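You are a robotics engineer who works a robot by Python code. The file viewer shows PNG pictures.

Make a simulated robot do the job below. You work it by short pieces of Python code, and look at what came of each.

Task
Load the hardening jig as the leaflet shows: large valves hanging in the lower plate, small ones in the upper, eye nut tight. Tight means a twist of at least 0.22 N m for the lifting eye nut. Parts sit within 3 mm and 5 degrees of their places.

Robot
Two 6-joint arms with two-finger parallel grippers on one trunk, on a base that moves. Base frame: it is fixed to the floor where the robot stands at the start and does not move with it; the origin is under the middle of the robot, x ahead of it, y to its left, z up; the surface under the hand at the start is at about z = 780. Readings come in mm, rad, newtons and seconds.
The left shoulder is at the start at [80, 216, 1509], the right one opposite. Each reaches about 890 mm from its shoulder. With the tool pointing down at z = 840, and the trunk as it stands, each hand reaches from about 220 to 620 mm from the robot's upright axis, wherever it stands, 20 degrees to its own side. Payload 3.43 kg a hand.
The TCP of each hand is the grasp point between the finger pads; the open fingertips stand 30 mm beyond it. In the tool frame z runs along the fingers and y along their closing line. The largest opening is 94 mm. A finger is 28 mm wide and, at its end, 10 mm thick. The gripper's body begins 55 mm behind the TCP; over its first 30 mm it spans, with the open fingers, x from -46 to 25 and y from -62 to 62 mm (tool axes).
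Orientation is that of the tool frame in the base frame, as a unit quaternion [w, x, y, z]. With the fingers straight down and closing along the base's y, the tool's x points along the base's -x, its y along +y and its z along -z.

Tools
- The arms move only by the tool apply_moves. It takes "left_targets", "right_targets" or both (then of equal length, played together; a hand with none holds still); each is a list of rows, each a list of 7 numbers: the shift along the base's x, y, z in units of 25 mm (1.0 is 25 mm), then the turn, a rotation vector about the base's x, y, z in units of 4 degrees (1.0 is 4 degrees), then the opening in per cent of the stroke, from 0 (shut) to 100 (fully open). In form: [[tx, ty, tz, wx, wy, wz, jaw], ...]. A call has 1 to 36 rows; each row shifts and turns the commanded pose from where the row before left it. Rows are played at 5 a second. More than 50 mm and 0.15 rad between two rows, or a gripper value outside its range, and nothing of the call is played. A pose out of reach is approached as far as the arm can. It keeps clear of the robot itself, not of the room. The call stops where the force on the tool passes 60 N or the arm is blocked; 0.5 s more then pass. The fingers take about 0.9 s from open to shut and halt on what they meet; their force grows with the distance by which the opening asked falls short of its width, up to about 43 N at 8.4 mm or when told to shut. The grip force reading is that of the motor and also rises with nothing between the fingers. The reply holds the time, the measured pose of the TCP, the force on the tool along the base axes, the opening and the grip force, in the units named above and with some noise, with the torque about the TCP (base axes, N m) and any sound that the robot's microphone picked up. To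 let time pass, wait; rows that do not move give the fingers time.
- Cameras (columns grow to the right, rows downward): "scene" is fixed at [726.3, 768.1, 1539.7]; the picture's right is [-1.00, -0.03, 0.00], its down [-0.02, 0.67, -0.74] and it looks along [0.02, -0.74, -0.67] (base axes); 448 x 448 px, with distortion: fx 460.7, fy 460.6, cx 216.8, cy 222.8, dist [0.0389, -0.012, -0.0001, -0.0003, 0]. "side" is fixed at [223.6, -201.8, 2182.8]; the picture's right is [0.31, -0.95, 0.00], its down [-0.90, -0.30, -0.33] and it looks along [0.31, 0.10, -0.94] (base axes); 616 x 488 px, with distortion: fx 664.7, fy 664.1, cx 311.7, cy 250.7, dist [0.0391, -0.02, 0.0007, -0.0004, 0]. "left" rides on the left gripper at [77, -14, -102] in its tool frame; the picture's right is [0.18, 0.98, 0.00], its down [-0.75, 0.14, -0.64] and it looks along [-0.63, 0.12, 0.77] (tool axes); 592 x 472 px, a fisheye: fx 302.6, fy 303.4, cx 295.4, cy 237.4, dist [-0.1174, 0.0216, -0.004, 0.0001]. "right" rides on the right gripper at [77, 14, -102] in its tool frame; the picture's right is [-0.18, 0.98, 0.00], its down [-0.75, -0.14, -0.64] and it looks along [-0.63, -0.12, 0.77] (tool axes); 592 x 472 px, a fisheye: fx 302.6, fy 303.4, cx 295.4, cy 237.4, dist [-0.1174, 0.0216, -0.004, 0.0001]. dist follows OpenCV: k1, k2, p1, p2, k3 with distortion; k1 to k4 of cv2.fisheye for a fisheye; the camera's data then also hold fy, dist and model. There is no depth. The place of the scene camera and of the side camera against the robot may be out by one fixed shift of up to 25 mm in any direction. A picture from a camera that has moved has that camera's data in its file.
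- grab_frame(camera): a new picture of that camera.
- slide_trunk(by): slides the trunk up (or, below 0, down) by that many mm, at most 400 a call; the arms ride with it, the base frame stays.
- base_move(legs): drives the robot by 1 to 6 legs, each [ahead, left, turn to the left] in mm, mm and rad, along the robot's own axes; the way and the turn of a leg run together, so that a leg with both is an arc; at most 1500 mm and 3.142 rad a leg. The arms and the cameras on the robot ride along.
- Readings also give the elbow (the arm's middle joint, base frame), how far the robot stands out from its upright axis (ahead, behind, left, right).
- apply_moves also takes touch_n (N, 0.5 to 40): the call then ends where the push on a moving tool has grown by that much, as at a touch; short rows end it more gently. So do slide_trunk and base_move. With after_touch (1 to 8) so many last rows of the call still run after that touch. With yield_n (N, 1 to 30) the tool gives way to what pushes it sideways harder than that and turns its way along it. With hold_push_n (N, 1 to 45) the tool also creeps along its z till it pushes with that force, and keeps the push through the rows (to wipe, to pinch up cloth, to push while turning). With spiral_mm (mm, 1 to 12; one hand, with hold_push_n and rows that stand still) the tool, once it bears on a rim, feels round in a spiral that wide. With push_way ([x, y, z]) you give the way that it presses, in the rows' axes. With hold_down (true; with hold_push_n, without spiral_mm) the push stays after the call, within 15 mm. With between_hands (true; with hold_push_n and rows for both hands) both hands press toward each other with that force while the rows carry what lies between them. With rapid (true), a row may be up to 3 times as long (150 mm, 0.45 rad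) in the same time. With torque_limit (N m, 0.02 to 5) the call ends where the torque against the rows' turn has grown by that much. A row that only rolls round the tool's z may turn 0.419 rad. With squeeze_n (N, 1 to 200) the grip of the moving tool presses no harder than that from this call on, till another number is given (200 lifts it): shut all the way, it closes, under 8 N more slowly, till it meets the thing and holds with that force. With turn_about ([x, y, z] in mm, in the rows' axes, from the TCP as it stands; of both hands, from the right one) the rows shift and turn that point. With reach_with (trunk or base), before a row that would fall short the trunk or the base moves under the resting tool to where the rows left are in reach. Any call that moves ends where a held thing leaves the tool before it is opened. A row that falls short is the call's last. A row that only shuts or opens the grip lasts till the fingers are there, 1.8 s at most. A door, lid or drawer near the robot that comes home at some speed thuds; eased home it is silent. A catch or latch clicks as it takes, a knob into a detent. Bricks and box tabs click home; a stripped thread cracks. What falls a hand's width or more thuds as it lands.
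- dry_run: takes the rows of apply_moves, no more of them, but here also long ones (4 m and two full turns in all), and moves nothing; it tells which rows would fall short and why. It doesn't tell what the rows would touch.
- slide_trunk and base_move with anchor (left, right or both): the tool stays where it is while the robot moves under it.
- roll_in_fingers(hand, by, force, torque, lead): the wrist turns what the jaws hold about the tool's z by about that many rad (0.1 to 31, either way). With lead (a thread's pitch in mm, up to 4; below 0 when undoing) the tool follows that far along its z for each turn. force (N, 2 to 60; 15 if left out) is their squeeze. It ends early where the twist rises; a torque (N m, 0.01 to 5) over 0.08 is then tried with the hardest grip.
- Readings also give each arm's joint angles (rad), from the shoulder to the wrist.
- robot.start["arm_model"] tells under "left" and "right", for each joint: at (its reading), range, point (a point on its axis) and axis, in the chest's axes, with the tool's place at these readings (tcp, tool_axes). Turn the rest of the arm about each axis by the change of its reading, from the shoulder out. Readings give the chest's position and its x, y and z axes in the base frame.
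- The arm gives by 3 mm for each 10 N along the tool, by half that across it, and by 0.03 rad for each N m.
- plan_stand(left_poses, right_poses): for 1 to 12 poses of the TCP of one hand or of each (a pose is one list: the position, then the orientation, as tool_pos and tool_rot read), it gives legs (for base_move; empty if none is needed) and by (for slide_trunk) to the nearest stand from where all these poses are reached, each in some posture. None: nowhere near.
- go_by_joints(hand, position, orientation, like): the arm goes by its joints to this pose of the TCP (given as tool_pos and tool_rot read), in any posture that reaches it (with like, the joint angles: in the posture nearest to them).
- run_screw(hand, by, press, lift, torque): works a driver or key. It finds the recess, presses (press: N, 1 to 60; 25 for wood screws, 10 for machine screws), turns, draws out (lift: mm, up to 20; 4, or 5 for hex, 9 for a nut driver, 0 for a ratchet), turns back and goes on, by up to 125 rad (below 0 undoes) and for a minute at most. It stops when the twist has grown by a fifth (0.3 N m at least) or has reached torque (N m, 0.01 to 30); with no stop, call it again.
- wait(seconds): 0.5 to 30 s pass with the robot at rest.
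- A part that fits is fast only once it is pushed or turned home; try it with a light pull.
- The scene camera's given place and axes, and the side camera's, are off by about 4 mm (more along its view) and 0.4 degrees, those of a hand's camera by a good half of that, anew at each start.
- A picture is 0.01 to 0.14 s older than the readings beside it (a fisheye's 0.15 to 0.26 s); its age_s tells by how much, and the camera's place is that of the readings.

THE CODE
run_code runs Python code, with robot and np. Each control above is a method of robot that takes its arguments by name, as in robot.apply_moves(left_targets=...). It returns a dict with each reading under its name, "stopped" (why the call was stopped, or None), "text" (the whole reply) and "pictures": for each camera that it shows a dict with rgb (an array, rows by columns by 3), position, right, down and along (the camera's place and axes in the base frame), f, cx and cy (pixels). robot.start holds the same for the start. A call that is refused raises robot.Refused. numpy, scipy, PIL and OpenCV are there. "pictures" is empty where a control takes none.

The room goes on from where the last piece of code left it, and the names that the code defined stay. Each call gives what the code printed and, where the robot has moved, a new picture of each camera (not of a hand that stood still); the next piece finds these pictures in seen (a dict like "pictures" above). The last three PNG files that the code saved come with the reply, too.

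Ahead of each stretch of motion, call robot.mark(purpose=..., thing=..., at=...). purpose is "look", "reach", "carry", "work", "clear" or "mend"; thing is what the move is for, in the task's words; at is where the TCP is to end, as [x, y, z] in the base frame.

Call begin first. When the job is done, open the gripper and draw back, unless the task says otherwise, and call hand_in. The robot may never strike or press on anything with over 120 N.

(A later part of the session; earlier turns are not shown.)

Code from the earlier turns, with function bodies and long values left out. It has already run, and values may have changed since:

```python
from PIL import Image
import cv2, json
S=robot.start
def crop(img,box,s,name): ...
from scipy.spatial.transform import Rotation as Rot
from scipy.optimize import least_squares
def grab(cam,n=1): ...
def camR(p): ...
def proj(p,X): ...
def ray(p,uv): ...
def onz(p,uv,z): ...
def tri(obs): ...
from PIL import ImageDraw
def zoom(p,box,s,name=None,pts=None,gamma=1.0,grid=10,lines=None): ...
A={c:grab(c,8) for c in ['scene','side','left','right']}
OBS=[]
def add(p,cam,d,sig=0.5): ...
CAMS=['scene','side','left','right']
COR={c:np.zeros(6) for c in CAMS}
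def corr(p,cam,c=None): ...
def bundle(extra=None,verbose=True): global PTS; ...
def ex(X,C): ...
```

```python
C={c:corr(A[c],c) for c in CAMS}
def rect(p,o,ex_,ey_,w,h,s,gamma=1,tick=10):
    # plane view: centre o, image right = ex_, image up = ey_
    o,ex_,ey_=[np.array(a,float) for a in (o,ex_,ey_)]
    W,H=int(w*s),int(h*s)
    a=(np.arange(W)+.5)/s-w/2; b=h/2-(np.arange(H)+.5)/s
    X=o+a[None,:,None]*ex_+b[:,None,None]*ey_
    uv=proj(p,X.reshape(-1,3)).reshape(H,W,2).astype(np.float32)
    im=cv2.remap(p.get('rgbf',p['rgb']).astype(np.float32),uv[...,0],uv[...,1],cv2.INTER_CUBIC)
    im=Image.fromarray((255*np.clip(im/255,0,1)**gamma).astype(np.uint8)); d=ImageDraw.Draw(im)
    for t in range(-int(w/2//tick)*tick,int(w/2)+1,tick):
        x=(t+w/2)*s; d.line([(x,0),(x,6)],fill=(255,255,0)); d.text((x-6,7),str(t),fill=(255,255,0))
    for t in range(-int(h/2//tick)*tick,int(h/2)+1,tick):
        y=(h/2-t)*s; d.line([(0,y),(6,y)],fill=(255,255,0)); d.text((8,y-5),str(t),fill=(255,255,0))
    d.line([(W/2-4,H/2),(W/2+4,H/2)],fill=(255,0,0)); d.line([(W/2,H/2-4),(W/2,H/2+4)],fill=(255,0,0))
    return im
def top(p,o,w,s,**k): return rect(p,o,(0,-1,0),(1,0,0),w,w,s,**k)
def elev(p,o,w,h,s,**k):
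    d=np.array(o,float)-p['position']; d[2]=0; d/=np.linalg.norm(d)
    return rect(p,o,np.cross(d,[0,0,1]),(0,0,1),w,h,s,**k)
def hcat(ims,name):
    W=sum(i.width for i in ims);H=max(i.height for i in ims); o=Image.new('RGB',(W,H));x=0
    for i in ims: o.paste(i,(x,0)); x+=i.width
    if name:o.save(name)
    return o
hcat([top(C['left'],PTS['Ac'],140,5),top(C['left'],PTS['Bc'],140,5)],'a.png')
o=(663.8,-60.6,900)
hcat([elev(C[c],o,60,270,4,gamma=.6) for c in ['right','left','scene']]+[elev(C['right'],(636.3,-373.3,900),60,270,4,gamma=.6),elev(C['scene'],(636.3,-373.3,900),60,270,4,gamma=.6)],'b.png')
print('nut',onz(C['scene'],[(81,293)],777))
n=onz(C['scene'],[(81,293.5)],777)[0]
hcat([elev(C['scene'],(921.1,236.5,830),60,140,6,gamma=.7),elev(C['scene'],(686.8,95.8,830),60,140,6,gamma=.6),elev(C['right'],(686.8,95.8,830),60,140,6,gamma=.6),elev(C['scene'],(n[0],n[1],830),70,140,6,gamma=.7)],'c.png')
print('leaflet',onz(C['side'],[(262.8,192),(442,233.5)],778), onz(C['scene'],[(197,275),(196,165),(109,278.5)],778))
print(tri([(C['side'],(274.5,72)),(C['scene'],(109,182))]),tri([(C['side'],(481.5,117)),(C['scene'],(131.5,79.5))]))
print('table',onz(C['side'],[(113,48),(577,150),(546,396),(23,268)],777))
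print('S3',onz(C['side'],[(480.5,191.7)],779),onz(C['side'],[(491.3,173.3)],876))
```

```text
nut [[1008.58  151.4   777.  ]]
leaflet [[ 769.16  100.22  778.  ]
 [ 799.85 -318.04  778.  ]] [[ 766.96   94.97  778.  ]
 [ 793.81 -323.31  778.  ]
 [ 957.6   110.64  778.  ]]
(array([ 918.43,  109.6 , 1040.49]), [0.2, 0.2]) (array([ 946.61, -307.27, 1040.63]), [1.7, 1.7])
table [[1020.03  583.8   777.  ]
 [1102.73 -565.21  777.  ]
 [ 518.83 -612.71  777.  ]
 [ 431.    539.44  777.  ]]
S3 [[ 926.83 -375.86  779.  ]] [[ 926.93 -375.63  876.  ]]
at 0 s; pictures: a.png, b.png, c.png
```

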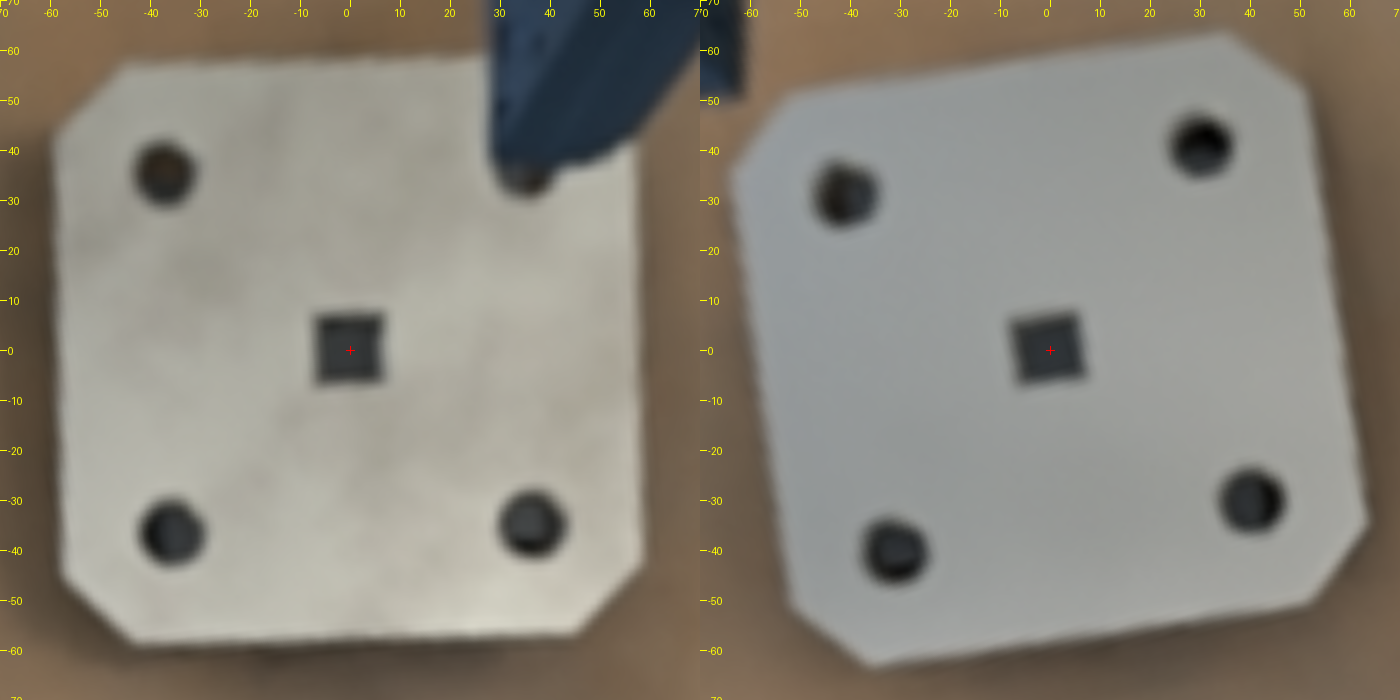

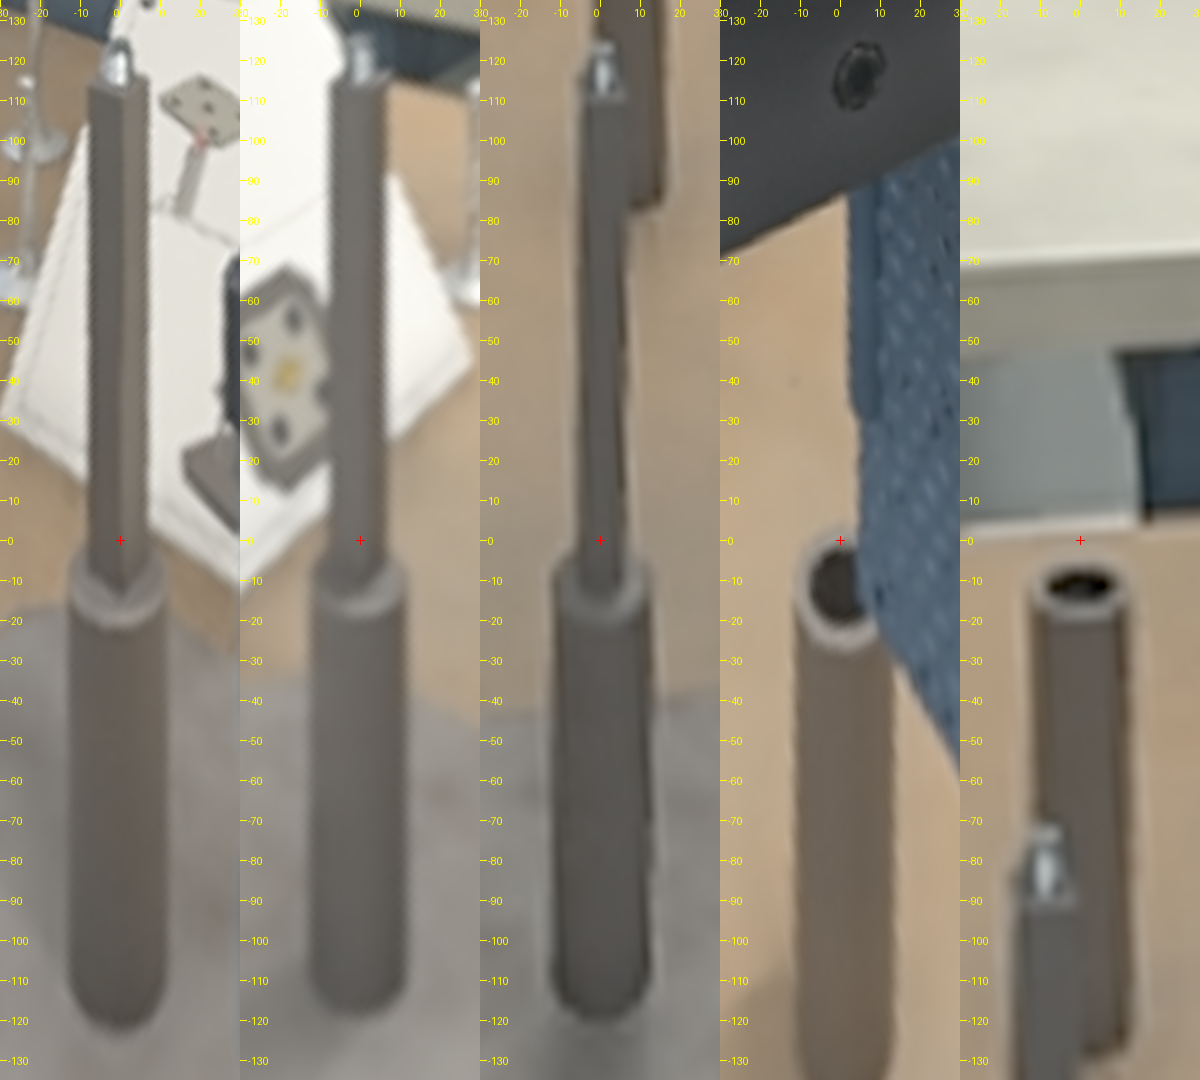

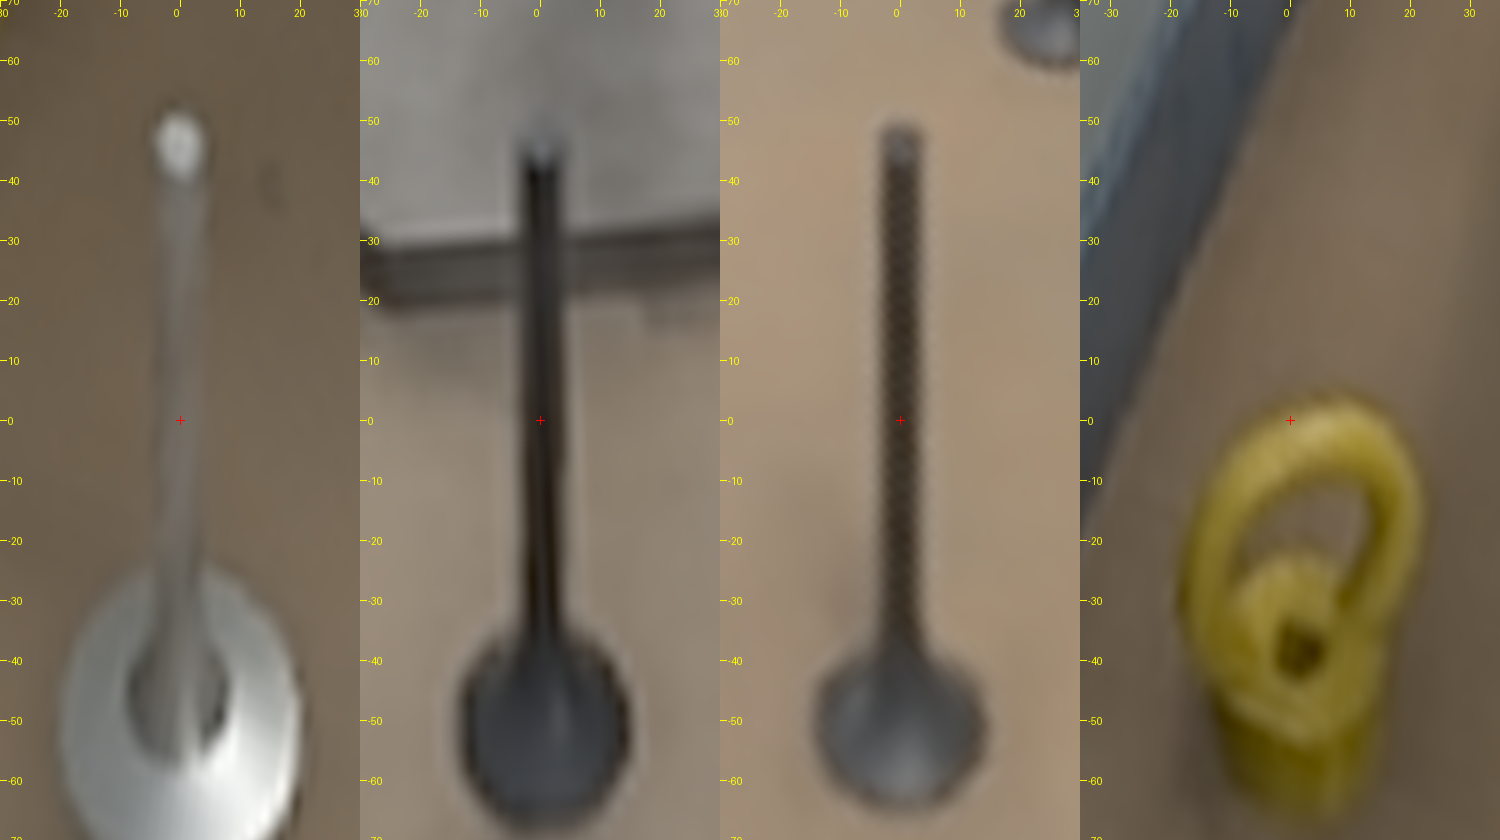

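```python
zoom(A['side'],(0,230,616,488),2.4,'a.png',gamma=.5,grid=20)
zoom(A['scene'],(270,0,448,448),3,'b.png',gamma=.55,grid=20)
hcat([zoom(A['left'],(70,130,230,340),4.5,gamma=.5),zoom(A['right'],(90,160,250,370),4.5,gamma=.5)],'c.png')
```

```text
at 0 s; pictures: a.png, b.png, c.png
```

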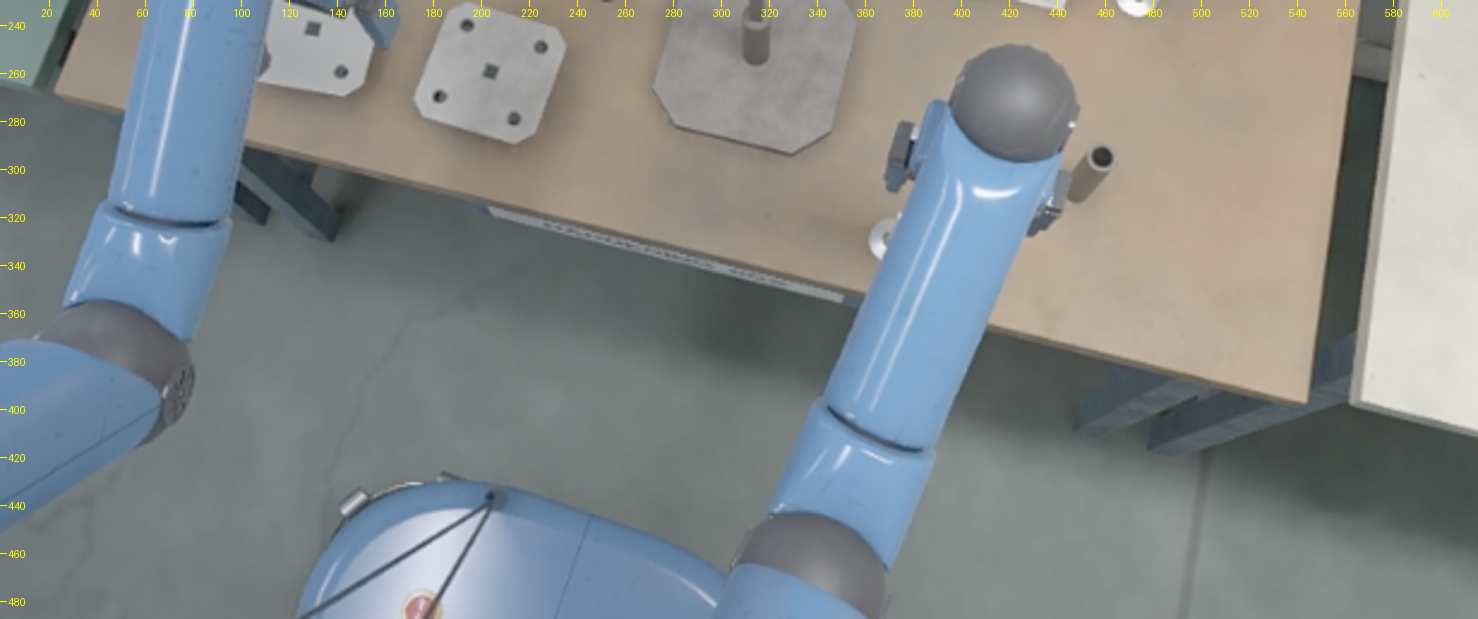

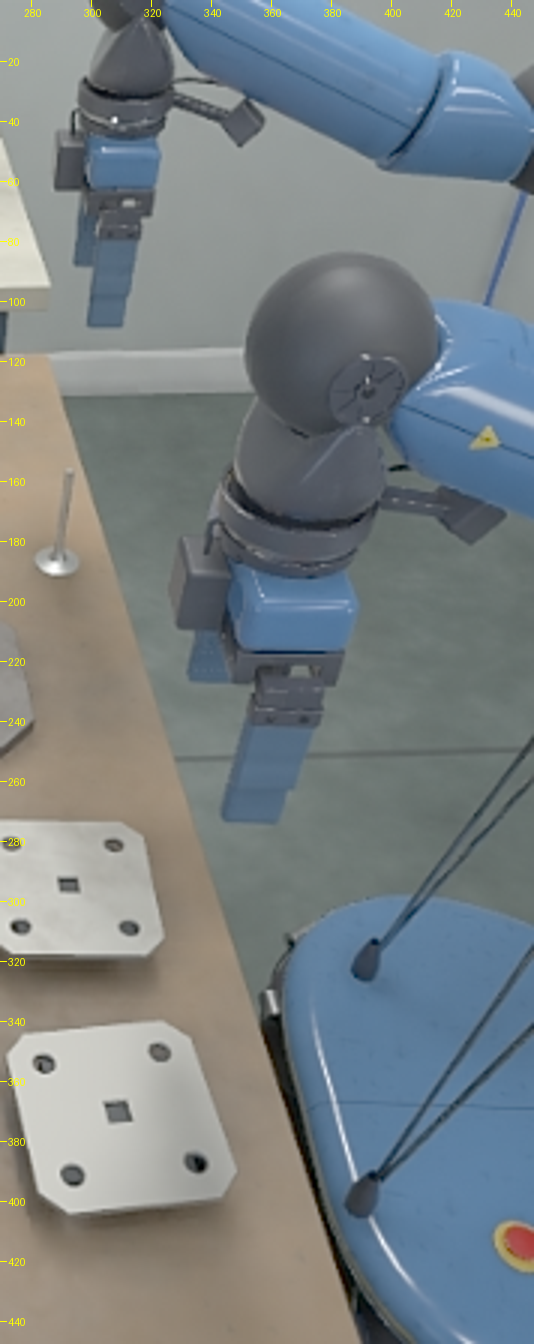

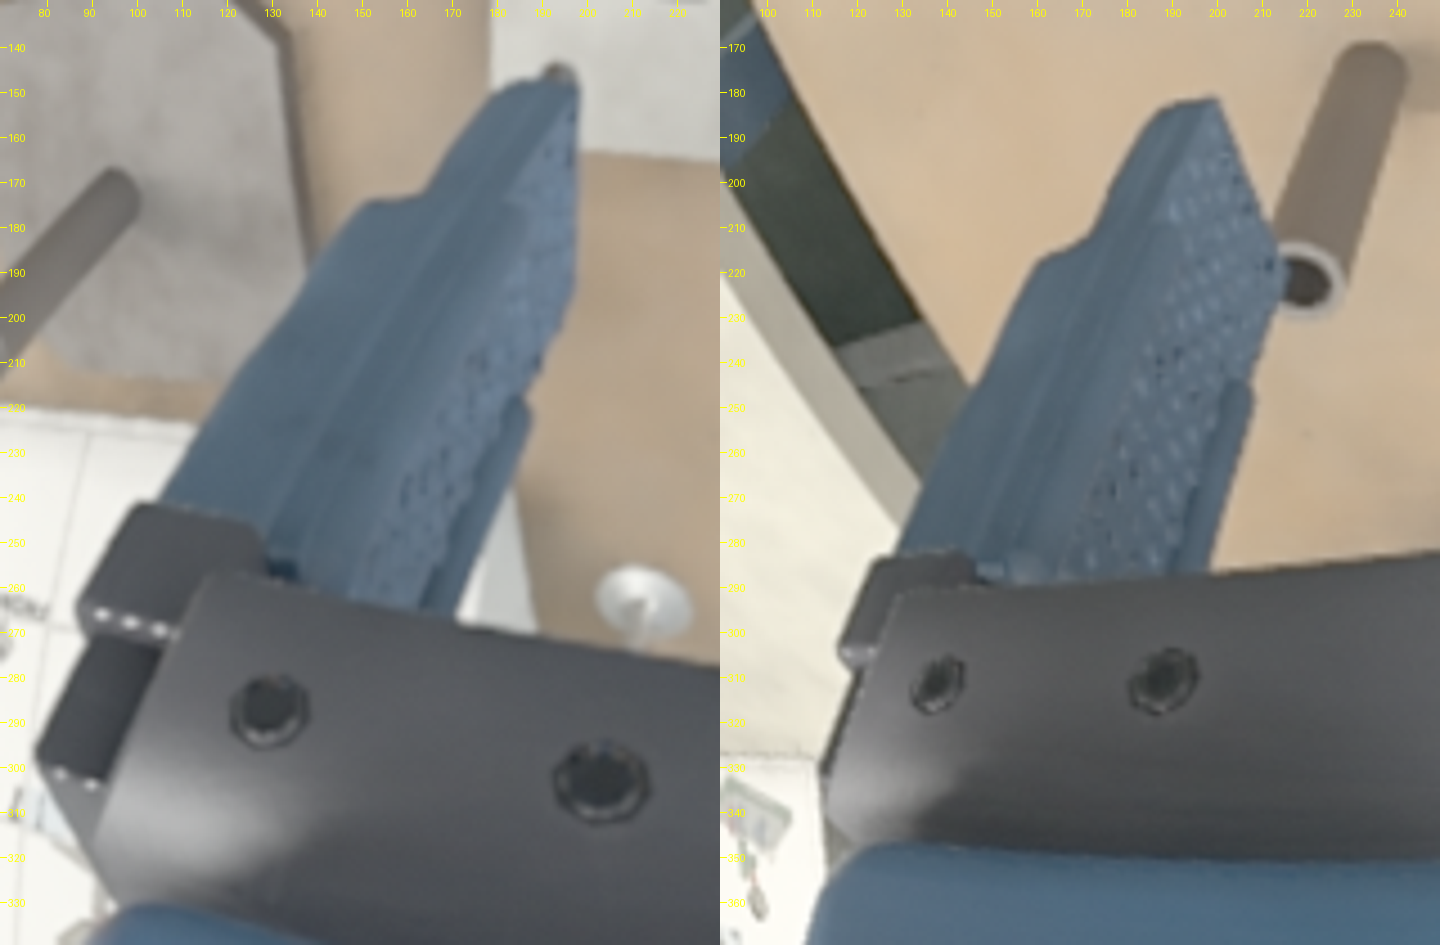

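```python
Lp=np.array([514.8,247.6,1054.8]); Rp=np.array([528.7,-262.6,1054.7])
hcat([rect(C['left'],Lp+[-14,0,20],(0,-1,0),(0,0,1),160,130,5,gamma=.5),rect(C['right'],Rp+[-14,0,20],(0,-1,0),(0,0,1),160,130,5,gamma=.5)],'a.png')
hcat([rect(C['scene'],Lp+[0,0,110],(-1,0,0),(0,0,1),220,340,3,gamma=.5),rect(C['scene'],Rp+[0,0,110],(-1,0,0),(0,0,1),220,340,3,gamma=.5),rect(C['scene'],Lp+[0,60,110],(-1,0,0),(0,0,1),100,340,3,gamma=.5)],'b.png')
print('wire foot L',tri([(C['side'],(206,436)),(C['scene'],(390,401))]))
X=tri([(C['side'],(206,436)),(C['scene'],(390,401))])[0]
print('wire foot R',onz(C['scene'],[(391.5,323)],X[2]))
# wire planes
def plane(p,a,b): r=ray(p,[a,b]); n=np.cross(r[0],r[1]); return n/np.linalg.norm(n)
for s1,s2 in [((125,487),(447,341)),((176,487),(447,317)),((125,487),(447,317)),((176,487),(447,341))]:
    d=np.cross(plane(C['side'],(204,437),s1),plane(C['scene'],(394,393),s2)); print(d/d[2])
print('legs',onz(C['side'],[(138,329),(450,408),(480,417),(110,322)],0))
print('base',onz(C['side'],[(245,442),(185,427),(145,440),(123,487)],250))
print('edge',onz(C['side'],[(100,285),(200,311),(300,335),(545,396)],777),onz(C['scene'],[(286,118),(331,265),(352,335)],777))
hcat([top(C['side'],(663.8,-60.6,789),200,3.5,gamma=.7),top(C['scene'],(663.8,-60.6,789),200,3.5,gamma=.7)],'c.png')
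```

```text
wire foot L (array([225.61, 109.8 , 275.18]), [1.9, 1.9])
wire foot R [[ 149.88 -159.29  275.18]]
[-0.22  0.01  1.  ]
[-0.2  -0.13  1.  ]
[-0.13 -0.06  1.  ]
[-0.36 -0.11  1.  ]
legs [[ 479.55  493.05    0.  ]
 [ 555.64 -557.24    0.  ]
 [ 558.73 -654.61    0.  ]
 [ 472.54  590.73    0.  ]]
base [[246.29   3.78 250.  ]
 [231.89 177.73 250.  ]
 [165.01 270.28 250.  ]
 [ 33.52 278.45 250.  ]]
edge [[ 447.78  363.63  777.  ]
 [ 461.42  134.83  777.  ]
 [ 479.27  -87.85  777.  ]
 [ 518.17 -610.76  777.  ]] [[ 512.06 -603.21  777.  ]
 [ 467.14   54.66  777.  ]
 [ 455.92  239.04  777.  ]]
at 0 s; pictures: a.png, b.png, c.png
```

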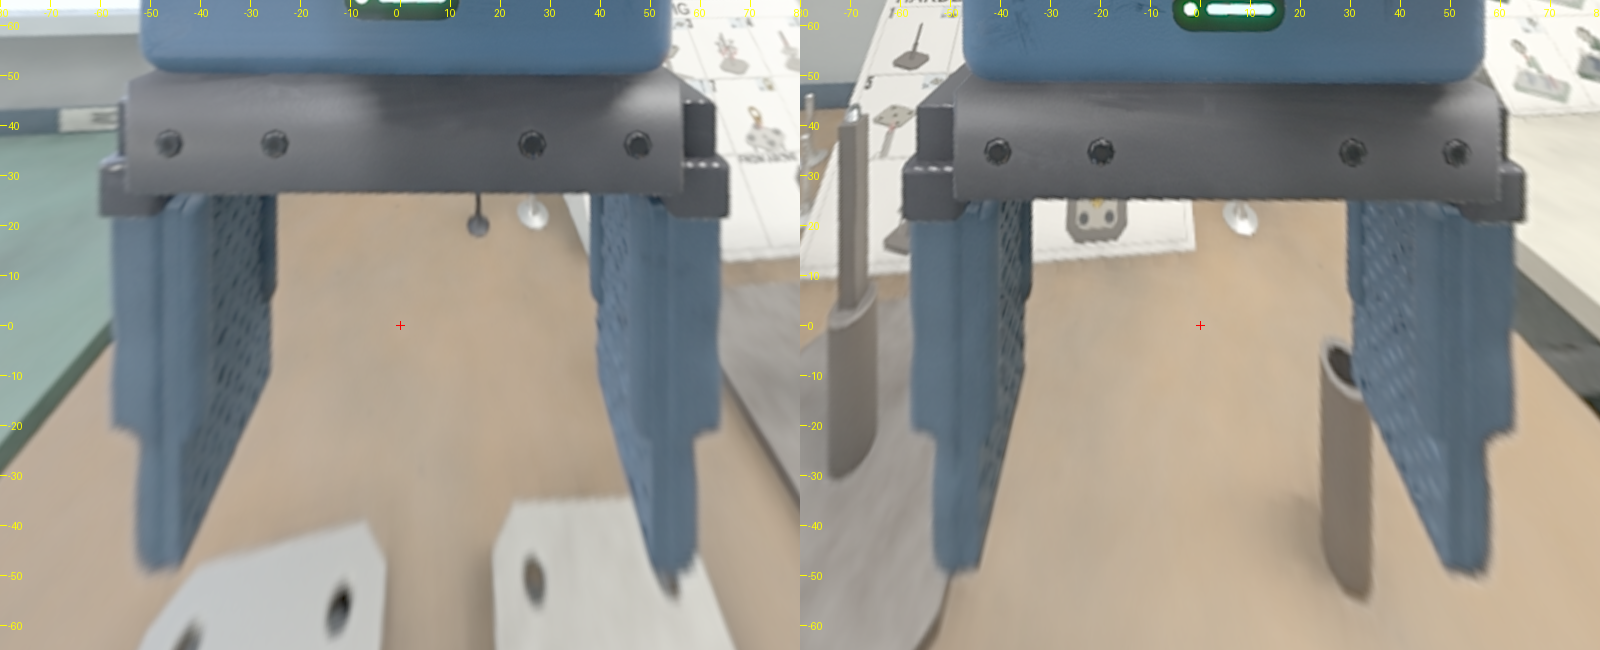

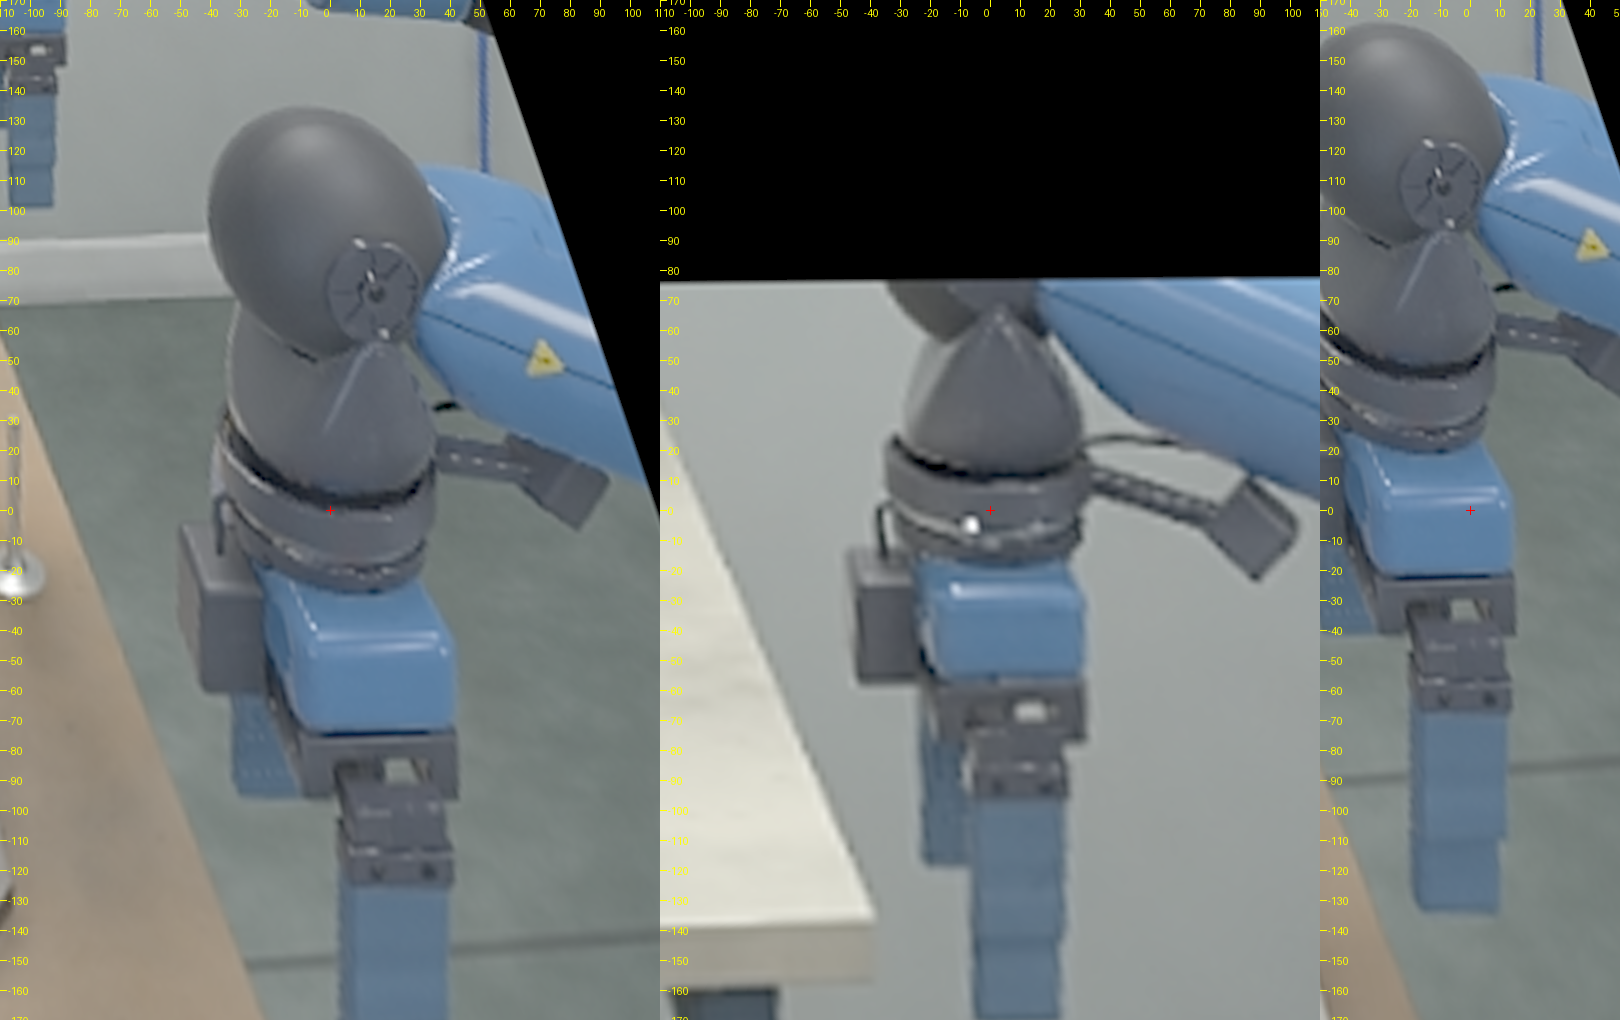

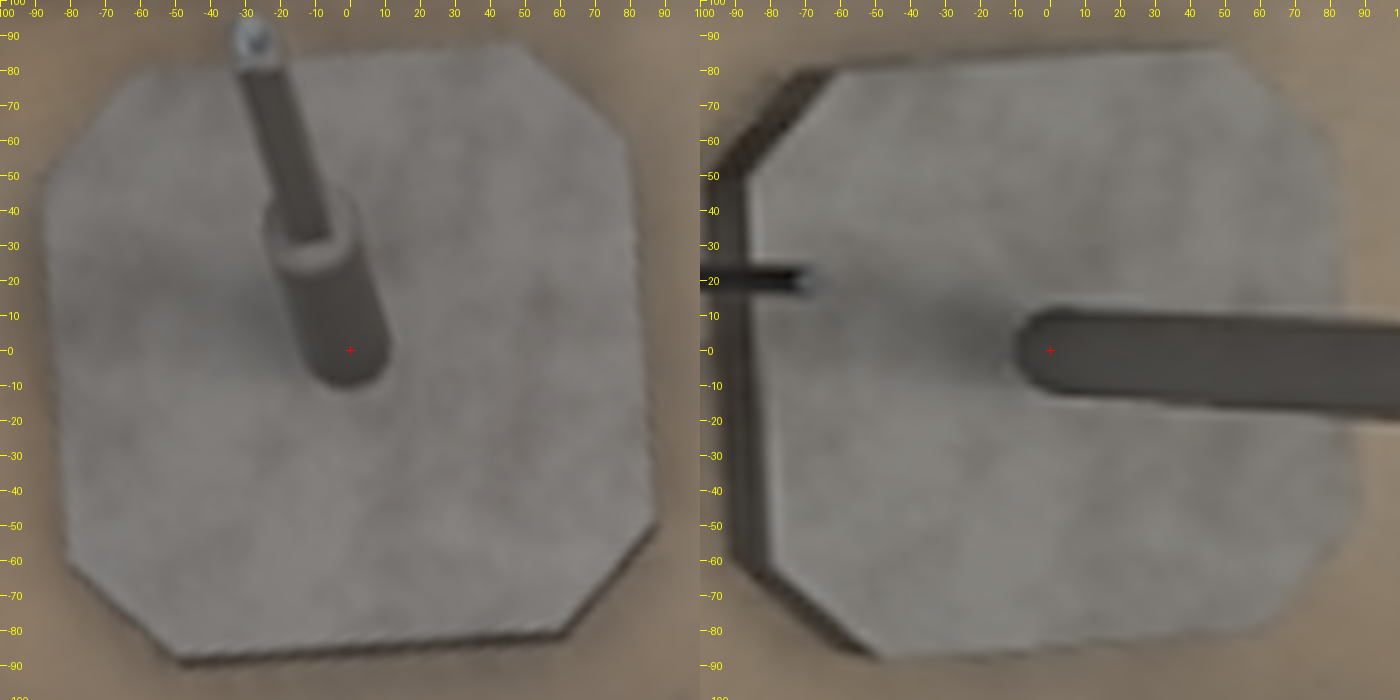

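```python
for c in ['left','right']:
    for i in range(4):
        p=robot.grab_frame(camera=c)['pictures'][c]; print(c,p['position'],p['along'].tolist(),p['right'].tolist())
    print(A[c]['position'])
def tiles(p,cs,r=12,s=14,g=.6): return [zoom(p,(u-r,v-r,u+r,v+r),s,gamma=g,grid=4) for u,v in cs]
def vcat(ims,name):
    W=max(i.width for i in ims);H=sum(i.height for i in ims); o=Image.new('RGB',(W,H));y=0
    for i in ims: o.paste(i,(0,y)); y+=i.height
    if name:o.save(name)
    return o
vcat([hcat(tiles(A['left'],[(129,287),(203,303),(398,324),(455,324)],14,12),None),hcat(tiles(A['right'],[(138,311),(188,310),(362,294),(434,281)],14,12),None)],'a.png')
vcat([hcat([zoom(A['left'],(165,140,215,215),8,gamma=.7,grid=5),zoom(A['left'],(365,172,415,247),8,gamma=.7,grid=5),zoom(A['right'],(175,172,225,247),8,gamma=.7,grid=5),zoom(A['right'],(370,140,420,215),8,gamma=.7,grid=5)],None)],'b.png')
hcat([zoom(A['scene'],(320,200,390,285),9,gamma=.7,grid=5),zoom(A['scene'],(280,50,330,120),11,gamma=.7,grid=5)],'c.png')
```

```text
left [ 438.2  232.2 1156.4] [0.6307, 0.1179, -0.767] [-0.1845, 0.9828, -0.0005]
left [ 438.2  232.2 1156.4] [0.6307, 0.1179, -0.767] [-0.1845, 0.9828, -0.0005]
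left [ 438.2  232.2 1156.4] [0.6307, 0.1179, -0.767] [-0.1845, 0.9828, -0.0005]
left [ 438.2  232.2 1156.4] [0.6307, 0.1179, -0.767] [-0.1845, 0.9828, -0.0005]
[ 438.2  232.2 1156.4]
right [ 453.9 -249.1 1156.3] [0.6301, -0.1187, -0.7673] [0.1845, 0.9828, -0.0005]
right [ 453.9 -249.1 1156.3] [0.6301, -0.1187, -0.7673] [0.1845, 0.9828, -0.0005]
right [ 453.9 -249.1 1156.3] [0.6301, -0.1187, -0.7673] [0.1845, 0.9828, -0.0005]
right [ 453.9 -249.1 1156.3] [0.6301, -0.1187, -0.7673] [0.1845, 0.9828, -0.0005]
[ 453.9 -249.1 1156.3]
at 0 s; pictures: a.png, b.png, c.png
```

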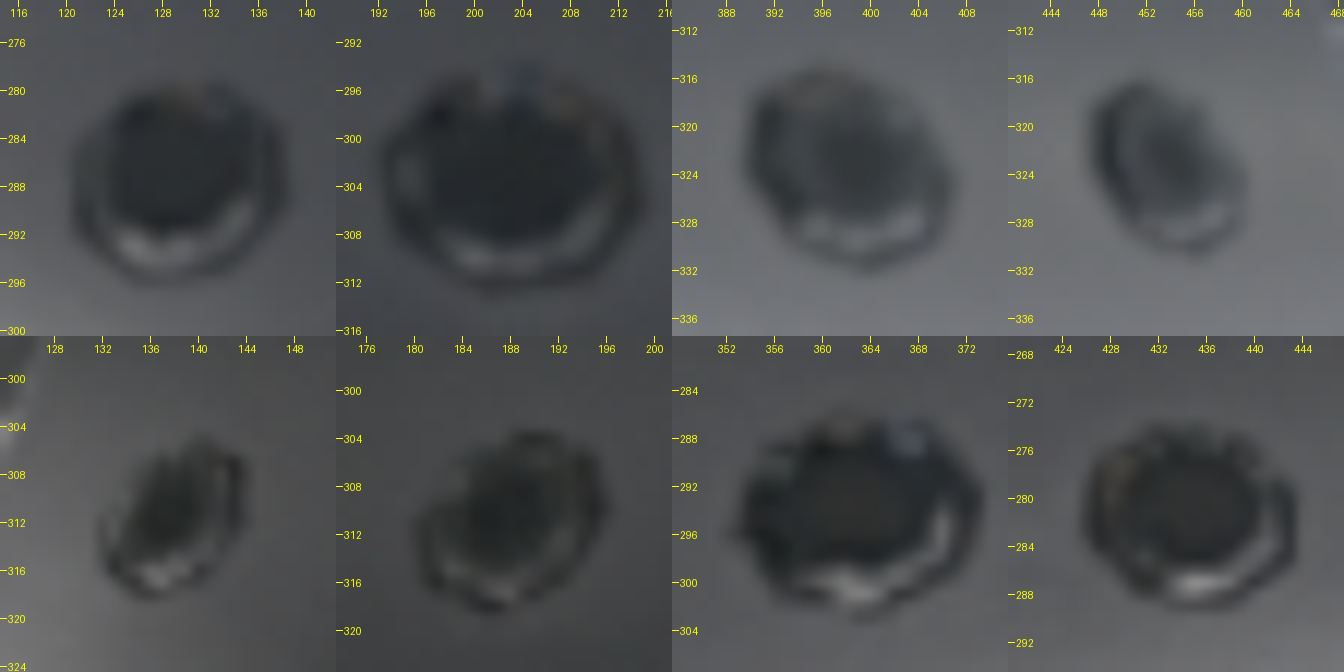

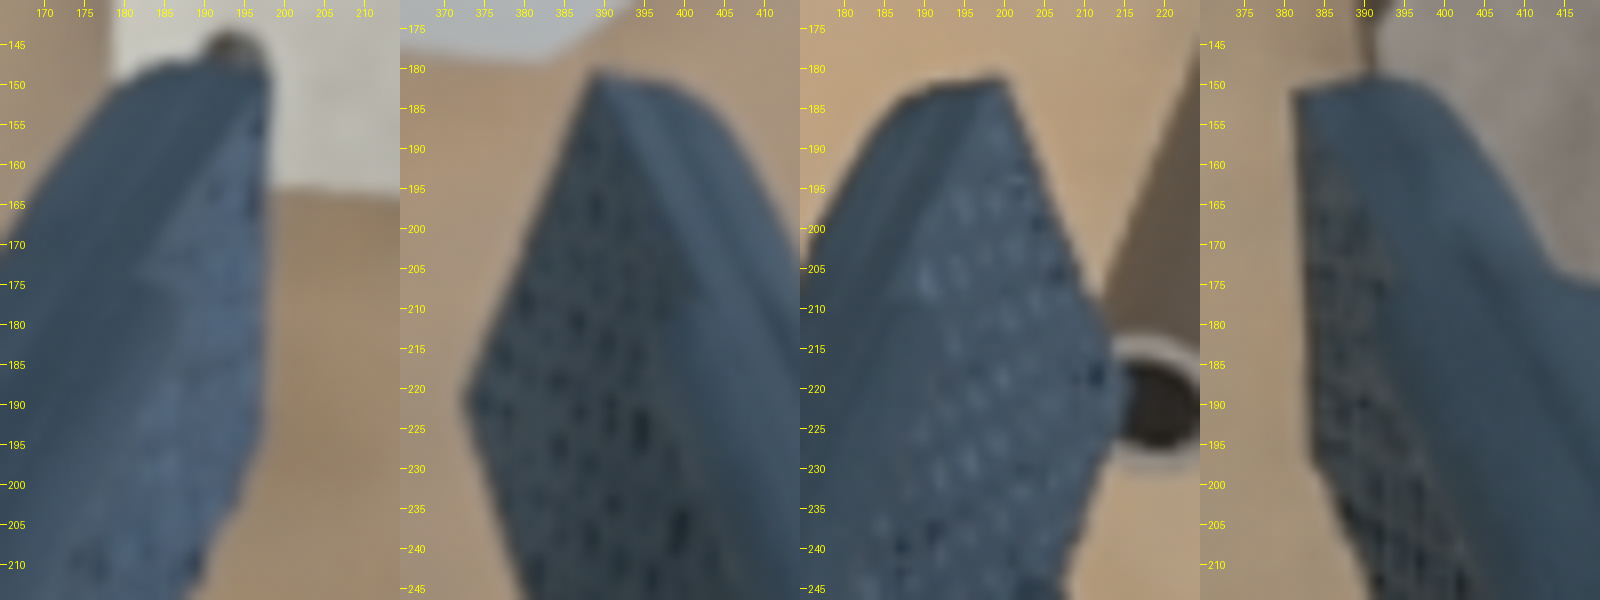

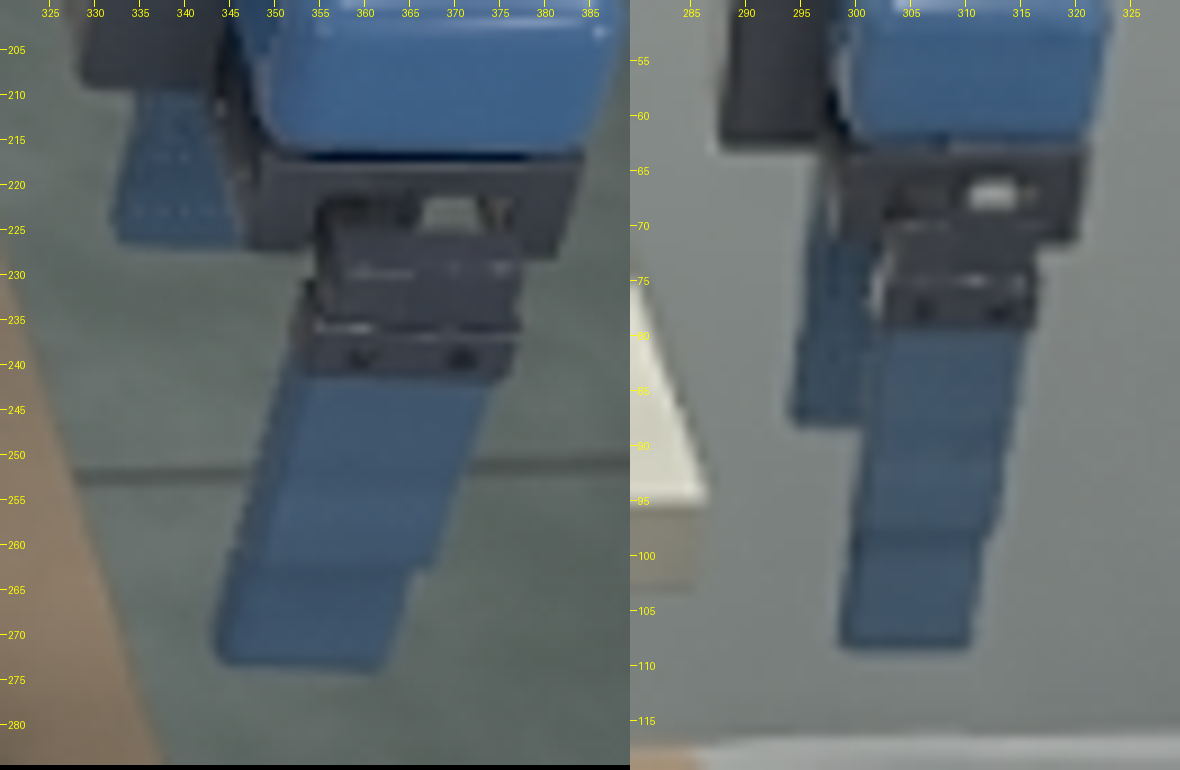

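```python
Rdown=np.array([[-1,0,0],[0,1,0],[0,0,-1.]])
T0={'left':(np.array([514.5,247.8,1054.7]),Rdown),'right':(np.array([528.9,-263.0,1054.7]),Rdown)}
GF=[('left','left',(1,-1),(198.3,148.8)),('left','left',(-1,-1),(197.3,194.5)),('left','left',(1,1),(388.5,180.3)),('left','left',(-1,1),(372,221.5)),
('right','right',(1,-1),(200,180.5)),('right','right',(-1,-1),(215.7,219.5)),('right','right',(1,1),(380.9,150.7)),('right','right',(-1,1),(383.3,197)),
('scene','left',(-1,-1),(332,226.7)),('scene','right',(-1,-1),(293.8,88.4)),('scene','left',(1,54/47),(361.7,274.3)),('scene','right',(1,54/47),(310.3,108.8))]
SC={'left':[(129,286.5),(203,302.5),(398.3,323.3),(453.8,323)],'right':[(137.6,311),(187.6,310.5),(362.5,293.5),(434.5,280.5)]}
G=np.array([14,47,30,25,-64,21,39.])
def gres(Cc,g):
    r=[]
    for cam,h,(sx,sy),uv in GF:
        X=T0[h][0]+Rdown@np.array([sx*g[0],sy*g[1],g[2]]); r+=list((proj(corr(A[cam],cam,Cc[cam]),X)[0]-uv)/.7)
    for h in SC:
        X=T0[h][0]+np.array([[g[3],y,g[4]] for y in(-g[6],-g[5],g[5],g[6])])@Rdown.T
        r+=list(((proj(corr(A[h],h,Cc[h]),X)-SC[h])/.7).ravel())
    r+=[(g[0]-14)/.5,(g[1]-47)/.3,(g[2]-30)/.4]
    return np.array(r)
def bundle(extra=None,verbose=True,show=None):
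    global PTS,G
    keys=sorted({o[2] for o in OBS})
    keys=[k for k in keys if sum(o[2]==k for o in OBS)>1]
    X0=np.array([tri([(corr(o[0],o[1]),o[3]) for o in OBS if o[2]==k])[0] for k in keys])
    groups={}
    for o in OBS:
        if o[2] in keys: groups.setdefault(id(o[0]),[]).append(o)
    def res(x):
        Cc={c:x[6*i:6*i+6] for i,c in enumerate(CAMS)}; sh=x[24:27]; g=x[27:34]; X=x[34:].reshape(-1,3); r=[gres(Cc,g)]
        for gg in groups.values():
            q=corr(gg[0][0],gg[0][1],Cc[gg[0][1]])
            uv=proj(q,X[[keys.index(o[2]) for o in gg]])
            r.append(((uv-np.array([o[3] for o in gg]))/np.array([o[4] for o in gg])[:,None]).ravel())
        for c in ['scene','side']:
            r.append((Cc[c][:3]-camR(A[c])@sh)/np.array([3,3,5])); r.append(Cc[c][3:]/0.005)
        for c in ['left','right']:
            r.append(Cc[c][:3]/np.array([2.5,2.5,4])); r.append(Cc[c][3:]/0.004)
        r.append(sh/12)
        if extra: r.append(np.array(extra(dict(zip(keys,X)),Cc)))
        return np.concatenate(r)
    x0=np.r_[np.concatenate([COR[c] for c in CAMS]),0,0,0,G,X0.ravel()]
    s=least_squares(res,x0,loss='soft_l1',x_scale='jac')
    for i,c in enumerate(CAMS): COR[c]=s.x[6*i:6*i+6].copy()
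    G=s.x[27:34]; PTS=dict(zip(keys,s.x[34:].reshape(-1,3)))
    if verbose:
        print('cost',s.cost,'shift',s.x[24:27],'G',G); print(gres(COR,G))
        for c in CAMS: print(c,COR[c][:3],np.degrees(COR[c][3:]))
        for k in keys:
            if show is None or k in show: print(k,PTS[k],[(o[1][:2],round(float(np.linalg.norm(proj(corr(o[0],o[1]),PTS[k])[0]-o[3])),1)) for o in OBS if o[2]==k])
bundle(ex)
C={c:corr(A[c],c) for c in CAMS}
for h in T0: print(h,Rdown.T@(C[h]['position']-T0[h][0]),Rdown.T@(A[h]['position']-T0[h][0]))
```

```text
cost 16.88461896994334 shift [-16.6    4.01   5.73] G [ 13.61  47.92  30.03  24.76 -64.34  21.45  39.1 ]
[ 0.86 -0.49  0.28  0.47 -0.02 -0.23  0.05  0.31  0.35  0.36  0.24  1.31  0.41 -0.08 -0.17 -2.51  0.51  0.58  0.38 -0.53 -0.09 -0.58 -0.28 -0.56
 -0.07  0.31 -0.1   0.22 -0.21 -0.56 -0.08 -0.06 -0.23  0.39 -0.12 -0.28  0.02 -0.12 -0.08  0.05 -0.78  3.05  0.07]
scene [16.83 -1.41 -8.12] [-0.11  0.27 -0.22]
side [ -9.19  12.02 -10.33] [-0.19  0.15 -0.04]
left [3.48 0.66 2.99] [-0.13  0.03 -0.14]
right [ 1.73  0.35 -5.38] [-0.17  0.01 -0.15]
Ac [566.5  166.16 805.18] [('si', 0.1), ('sc', 0.2), ('le', 0.3), ('ri', 0.4)]
Afm [602.99 130.77 804.97] [('si', 0.1), ('sc', 0.0), ('ri', 0.1)]
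Afp [601.17 202.94 805.13] [('si', 0.2), ('sc', 0.2), ('le', 0.1), ('ri', 0.2)]
Anm [531.35 129.36 804.86] [('si', 0.1), ('sc', 0.1), ('le', 0.1), ('ri', 0.1)]
Anp [529.68 201.23 805.13] [('si', 0.1), ('sc', 0.1), ('le', 0.1), ('ri', 0.1)]
Bc [553.79 335.58 805.18] [('si', 0.1), ('sc', 0.1), ('le', 0.1)]
Bfm [594.41 305.04 804.82] [('sc', 0.1), ('le', 0.1)]
Bfp [584.4  376.06 805.11] [('sc', 0.1), ('le', 0.0)]
Bnm [523.33 294.63 805.39] [('si', 0.1), ('sc', 0.1), ('le', 0.1)]
Bnp [513.08 366.05 804.98] [('sc', 0.0), ('le', 0.0)]
L1b [920.28 239.8  781.11] [('si', 0.1), ('sc', 0.1)]
L1t [920.32 239.76 877.94] [('si', 0.2), ('sc', 0.1), ('ri', 0.2)]
L2b [836.56 158.35 781.05] [('si', 0.3), ('sc', 0.2), ('le', 0.4)]
L2t [836.6  158.44 878.56] [('si', 0.0), ('sc', 0.1), ('ri', 0.1)]
L3b [ 835.09 -379.2   781.01] [('si', 0.1), ('ri', 0.2)]
L3t [ 835.17 -379.11  877.09] [('si', 0.2), ('sc', 0.2)]
L4b [ 536.56 -226.94  780.98] [('sc', 0.1), ('le', 0.1), ('ri', 0.2)]
L4t [ 536.59 -226.74  878.17] [('sc', 0.1), ('ri', 0.1)]
Pt [ 662.98  -57.74 1025.61] [('si', 0.3), ('sc', 0.3), ('ri', 0.3)]
S1b [821.54 230.68 781.08] [('si', 0.1), ('sc', 0.3), ('le', 0.3), ('ri', 0.2)]
S1t [821.48 230.6  879.46] [('si', 0.2), ('ri', 0.1)]
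S2b [685.82  98.67 781.1 ] [('si', 0.1), ('sc', 0.3), ('ri', 0.1)]
S2t [686.05  98.69 878.89] [('si', 0.2), ('sc', 0.3), ('ri', 0.2)]
S4b [1049.96 -363.64  781.06] [('si', 0.3), ('sc', 0.4)]
S4t [1049.94 -363.56  876.42] [('si', 0.1), ('sc', 0.1)]
Tt [ 635.77 -371.04  890.19] [('si', 0.4), ('sc', 0.4), ('ri', 0.3)]
left [ 74.56 -11.73 -99.83] [  76.3  -15.6 -101.7]
right [  77.81   16.19 -105.95] [  75.    13.9 -101.6]
at 0 s; pictures: none, as the robot has not moved
```

```python
AM=S['arm_model']
def Rv(v): return Rot.from_rotvec(v).as_matrix()
def Rz(a): return Rv([0,0,np.radians(a)])
def unit(v): v=np.array(v,float); return v/np.linalg.norm(v)
LU,LF,OF=352.4,317.6,37.0
def armfk(h,q):
    # chest frame; q six joints
    sg=1 if h=='left' else -1
    Sh=np.array([79.6,215.6*sg,0.2]); R1=Rv([0,0,sg*q[0]]); R2=R1@Rv([0,-q[1],0])
    U=Sh+R2@[0,0,-LU]; E=U+R2@[OF,0,0]; R3=R2@Rv([0,-q[2],0]); F=E+R3@[-OF,0,0]; W=F+R3@[0,0,-LF]
    R6=R3@Rv([0,0,sg*q[3]])@Rv([0,-q[4],0])@Rv([0,0,sg*q[5]])@Rdown
    return dict(S=Sh,U=U,E=E,F=F,W=W,R=R6,p=W+205*R6[:,2],R3=R3)
for h in AM:
    q=np.delete(AM[h]['at'],2); f=armfk(h,q); print(f['E'],f['W'],f['p'],f['R'].round(3).tolist())
LIM=np.delete(np.array(AM['left']['range']),2,0)
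def ik(h,p,R,st):
    sg=1 if h=='left' else -1
    Rc=Rv([0,0,st[2]]); o=np.array([st[0],st[1],st[3]]); p=Rc.T@(p-o); R=Rc.T@R
    d=p-205*R[:,2]-[79.6,215.6*sg,0.2]; yaw=np.arctan2(d[1],d[0]); r=np.hypot(d[0],d[1]); D=np.linalg.norm(d)
    a=np.hypot(LU,OF);b=np.hypot(LF,OF)
    if D>a+b-1: return []
    be=np.arccos(np.clip((D*D-a*a-b*b)/(2*a*b),-1,1)); q2=be+np.arctan2(OF,LU)+np.arctan2(OF,LF)
    q1=np.arctan2(r,-d[2])-np.arctan2(b*np.sin(be),a+b*np.cos(be))-np.arctan2(OF,LU)
    R3=Rv([0,0,yaw])@Rv([0,-q1-q2,0]); M=R3.T@R@Rdown.T
    e=Rot.from_matrix(M).as_euler('ZYZ'); w=lambda x:(x+np.pi)%(2*np.pi)-np.pi
    return [np.array([sg*yaw,q1,q2,sg*w(e[0]),-e[1],sg*w(e[2])]),np.array([sg*yaw,q1,q2,sg*w(e[0]+np.pi),e[1],sg*w(e[2]+np.pi)])]
def marg(q): return np.minimum(q-LIM[:,0],LIM[:,1]-q).min()
for h in T0: print(ik(h,*T0[h],(0,0,0,1508)))
# back of the table
zoom(A['scene'],(0,150,140,448),4,'a.png',gamma=.55)
zoom(A['side'],(60,0,300,130),5,'b.png',gamma=.55)
zoom(A['left'],(430,230,592,420),5,'c.png',gamma=.55)
```

```text
[ 206.2   224.96 -330.62] [ 511.62  247.55 -238.71] [ 511.62  247.55 -443.71] [[-1.0, 0.0, 0.0], [0.0, 1.0, 0.0], [-0.0, 0.0, -1.0]]
[ 219.51 -230.36 -325.01] [ 525.73 -262.65 -238.83] [ 525.73 -262.68 -443.83] [[-1.0, 0.0, -0.0], [0.0, 1.0, -0.0], [0.0, -0.0, -1.0]]
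[array([ 0.07,  0.26,  1.68,  0.  , -1.95, -0.07]), array([ 0.07,  0.26,  1.68, -3.14,  1.95,  3.07])]
[array([ 0.11,  0.31,  1.62, -0.  , -1.93, -0.11]), array([0.11, 0.31, 1.62, 3.14, 1.93, 3.04])]
at 0 s; pictures: a.png, b.png, c.png
```

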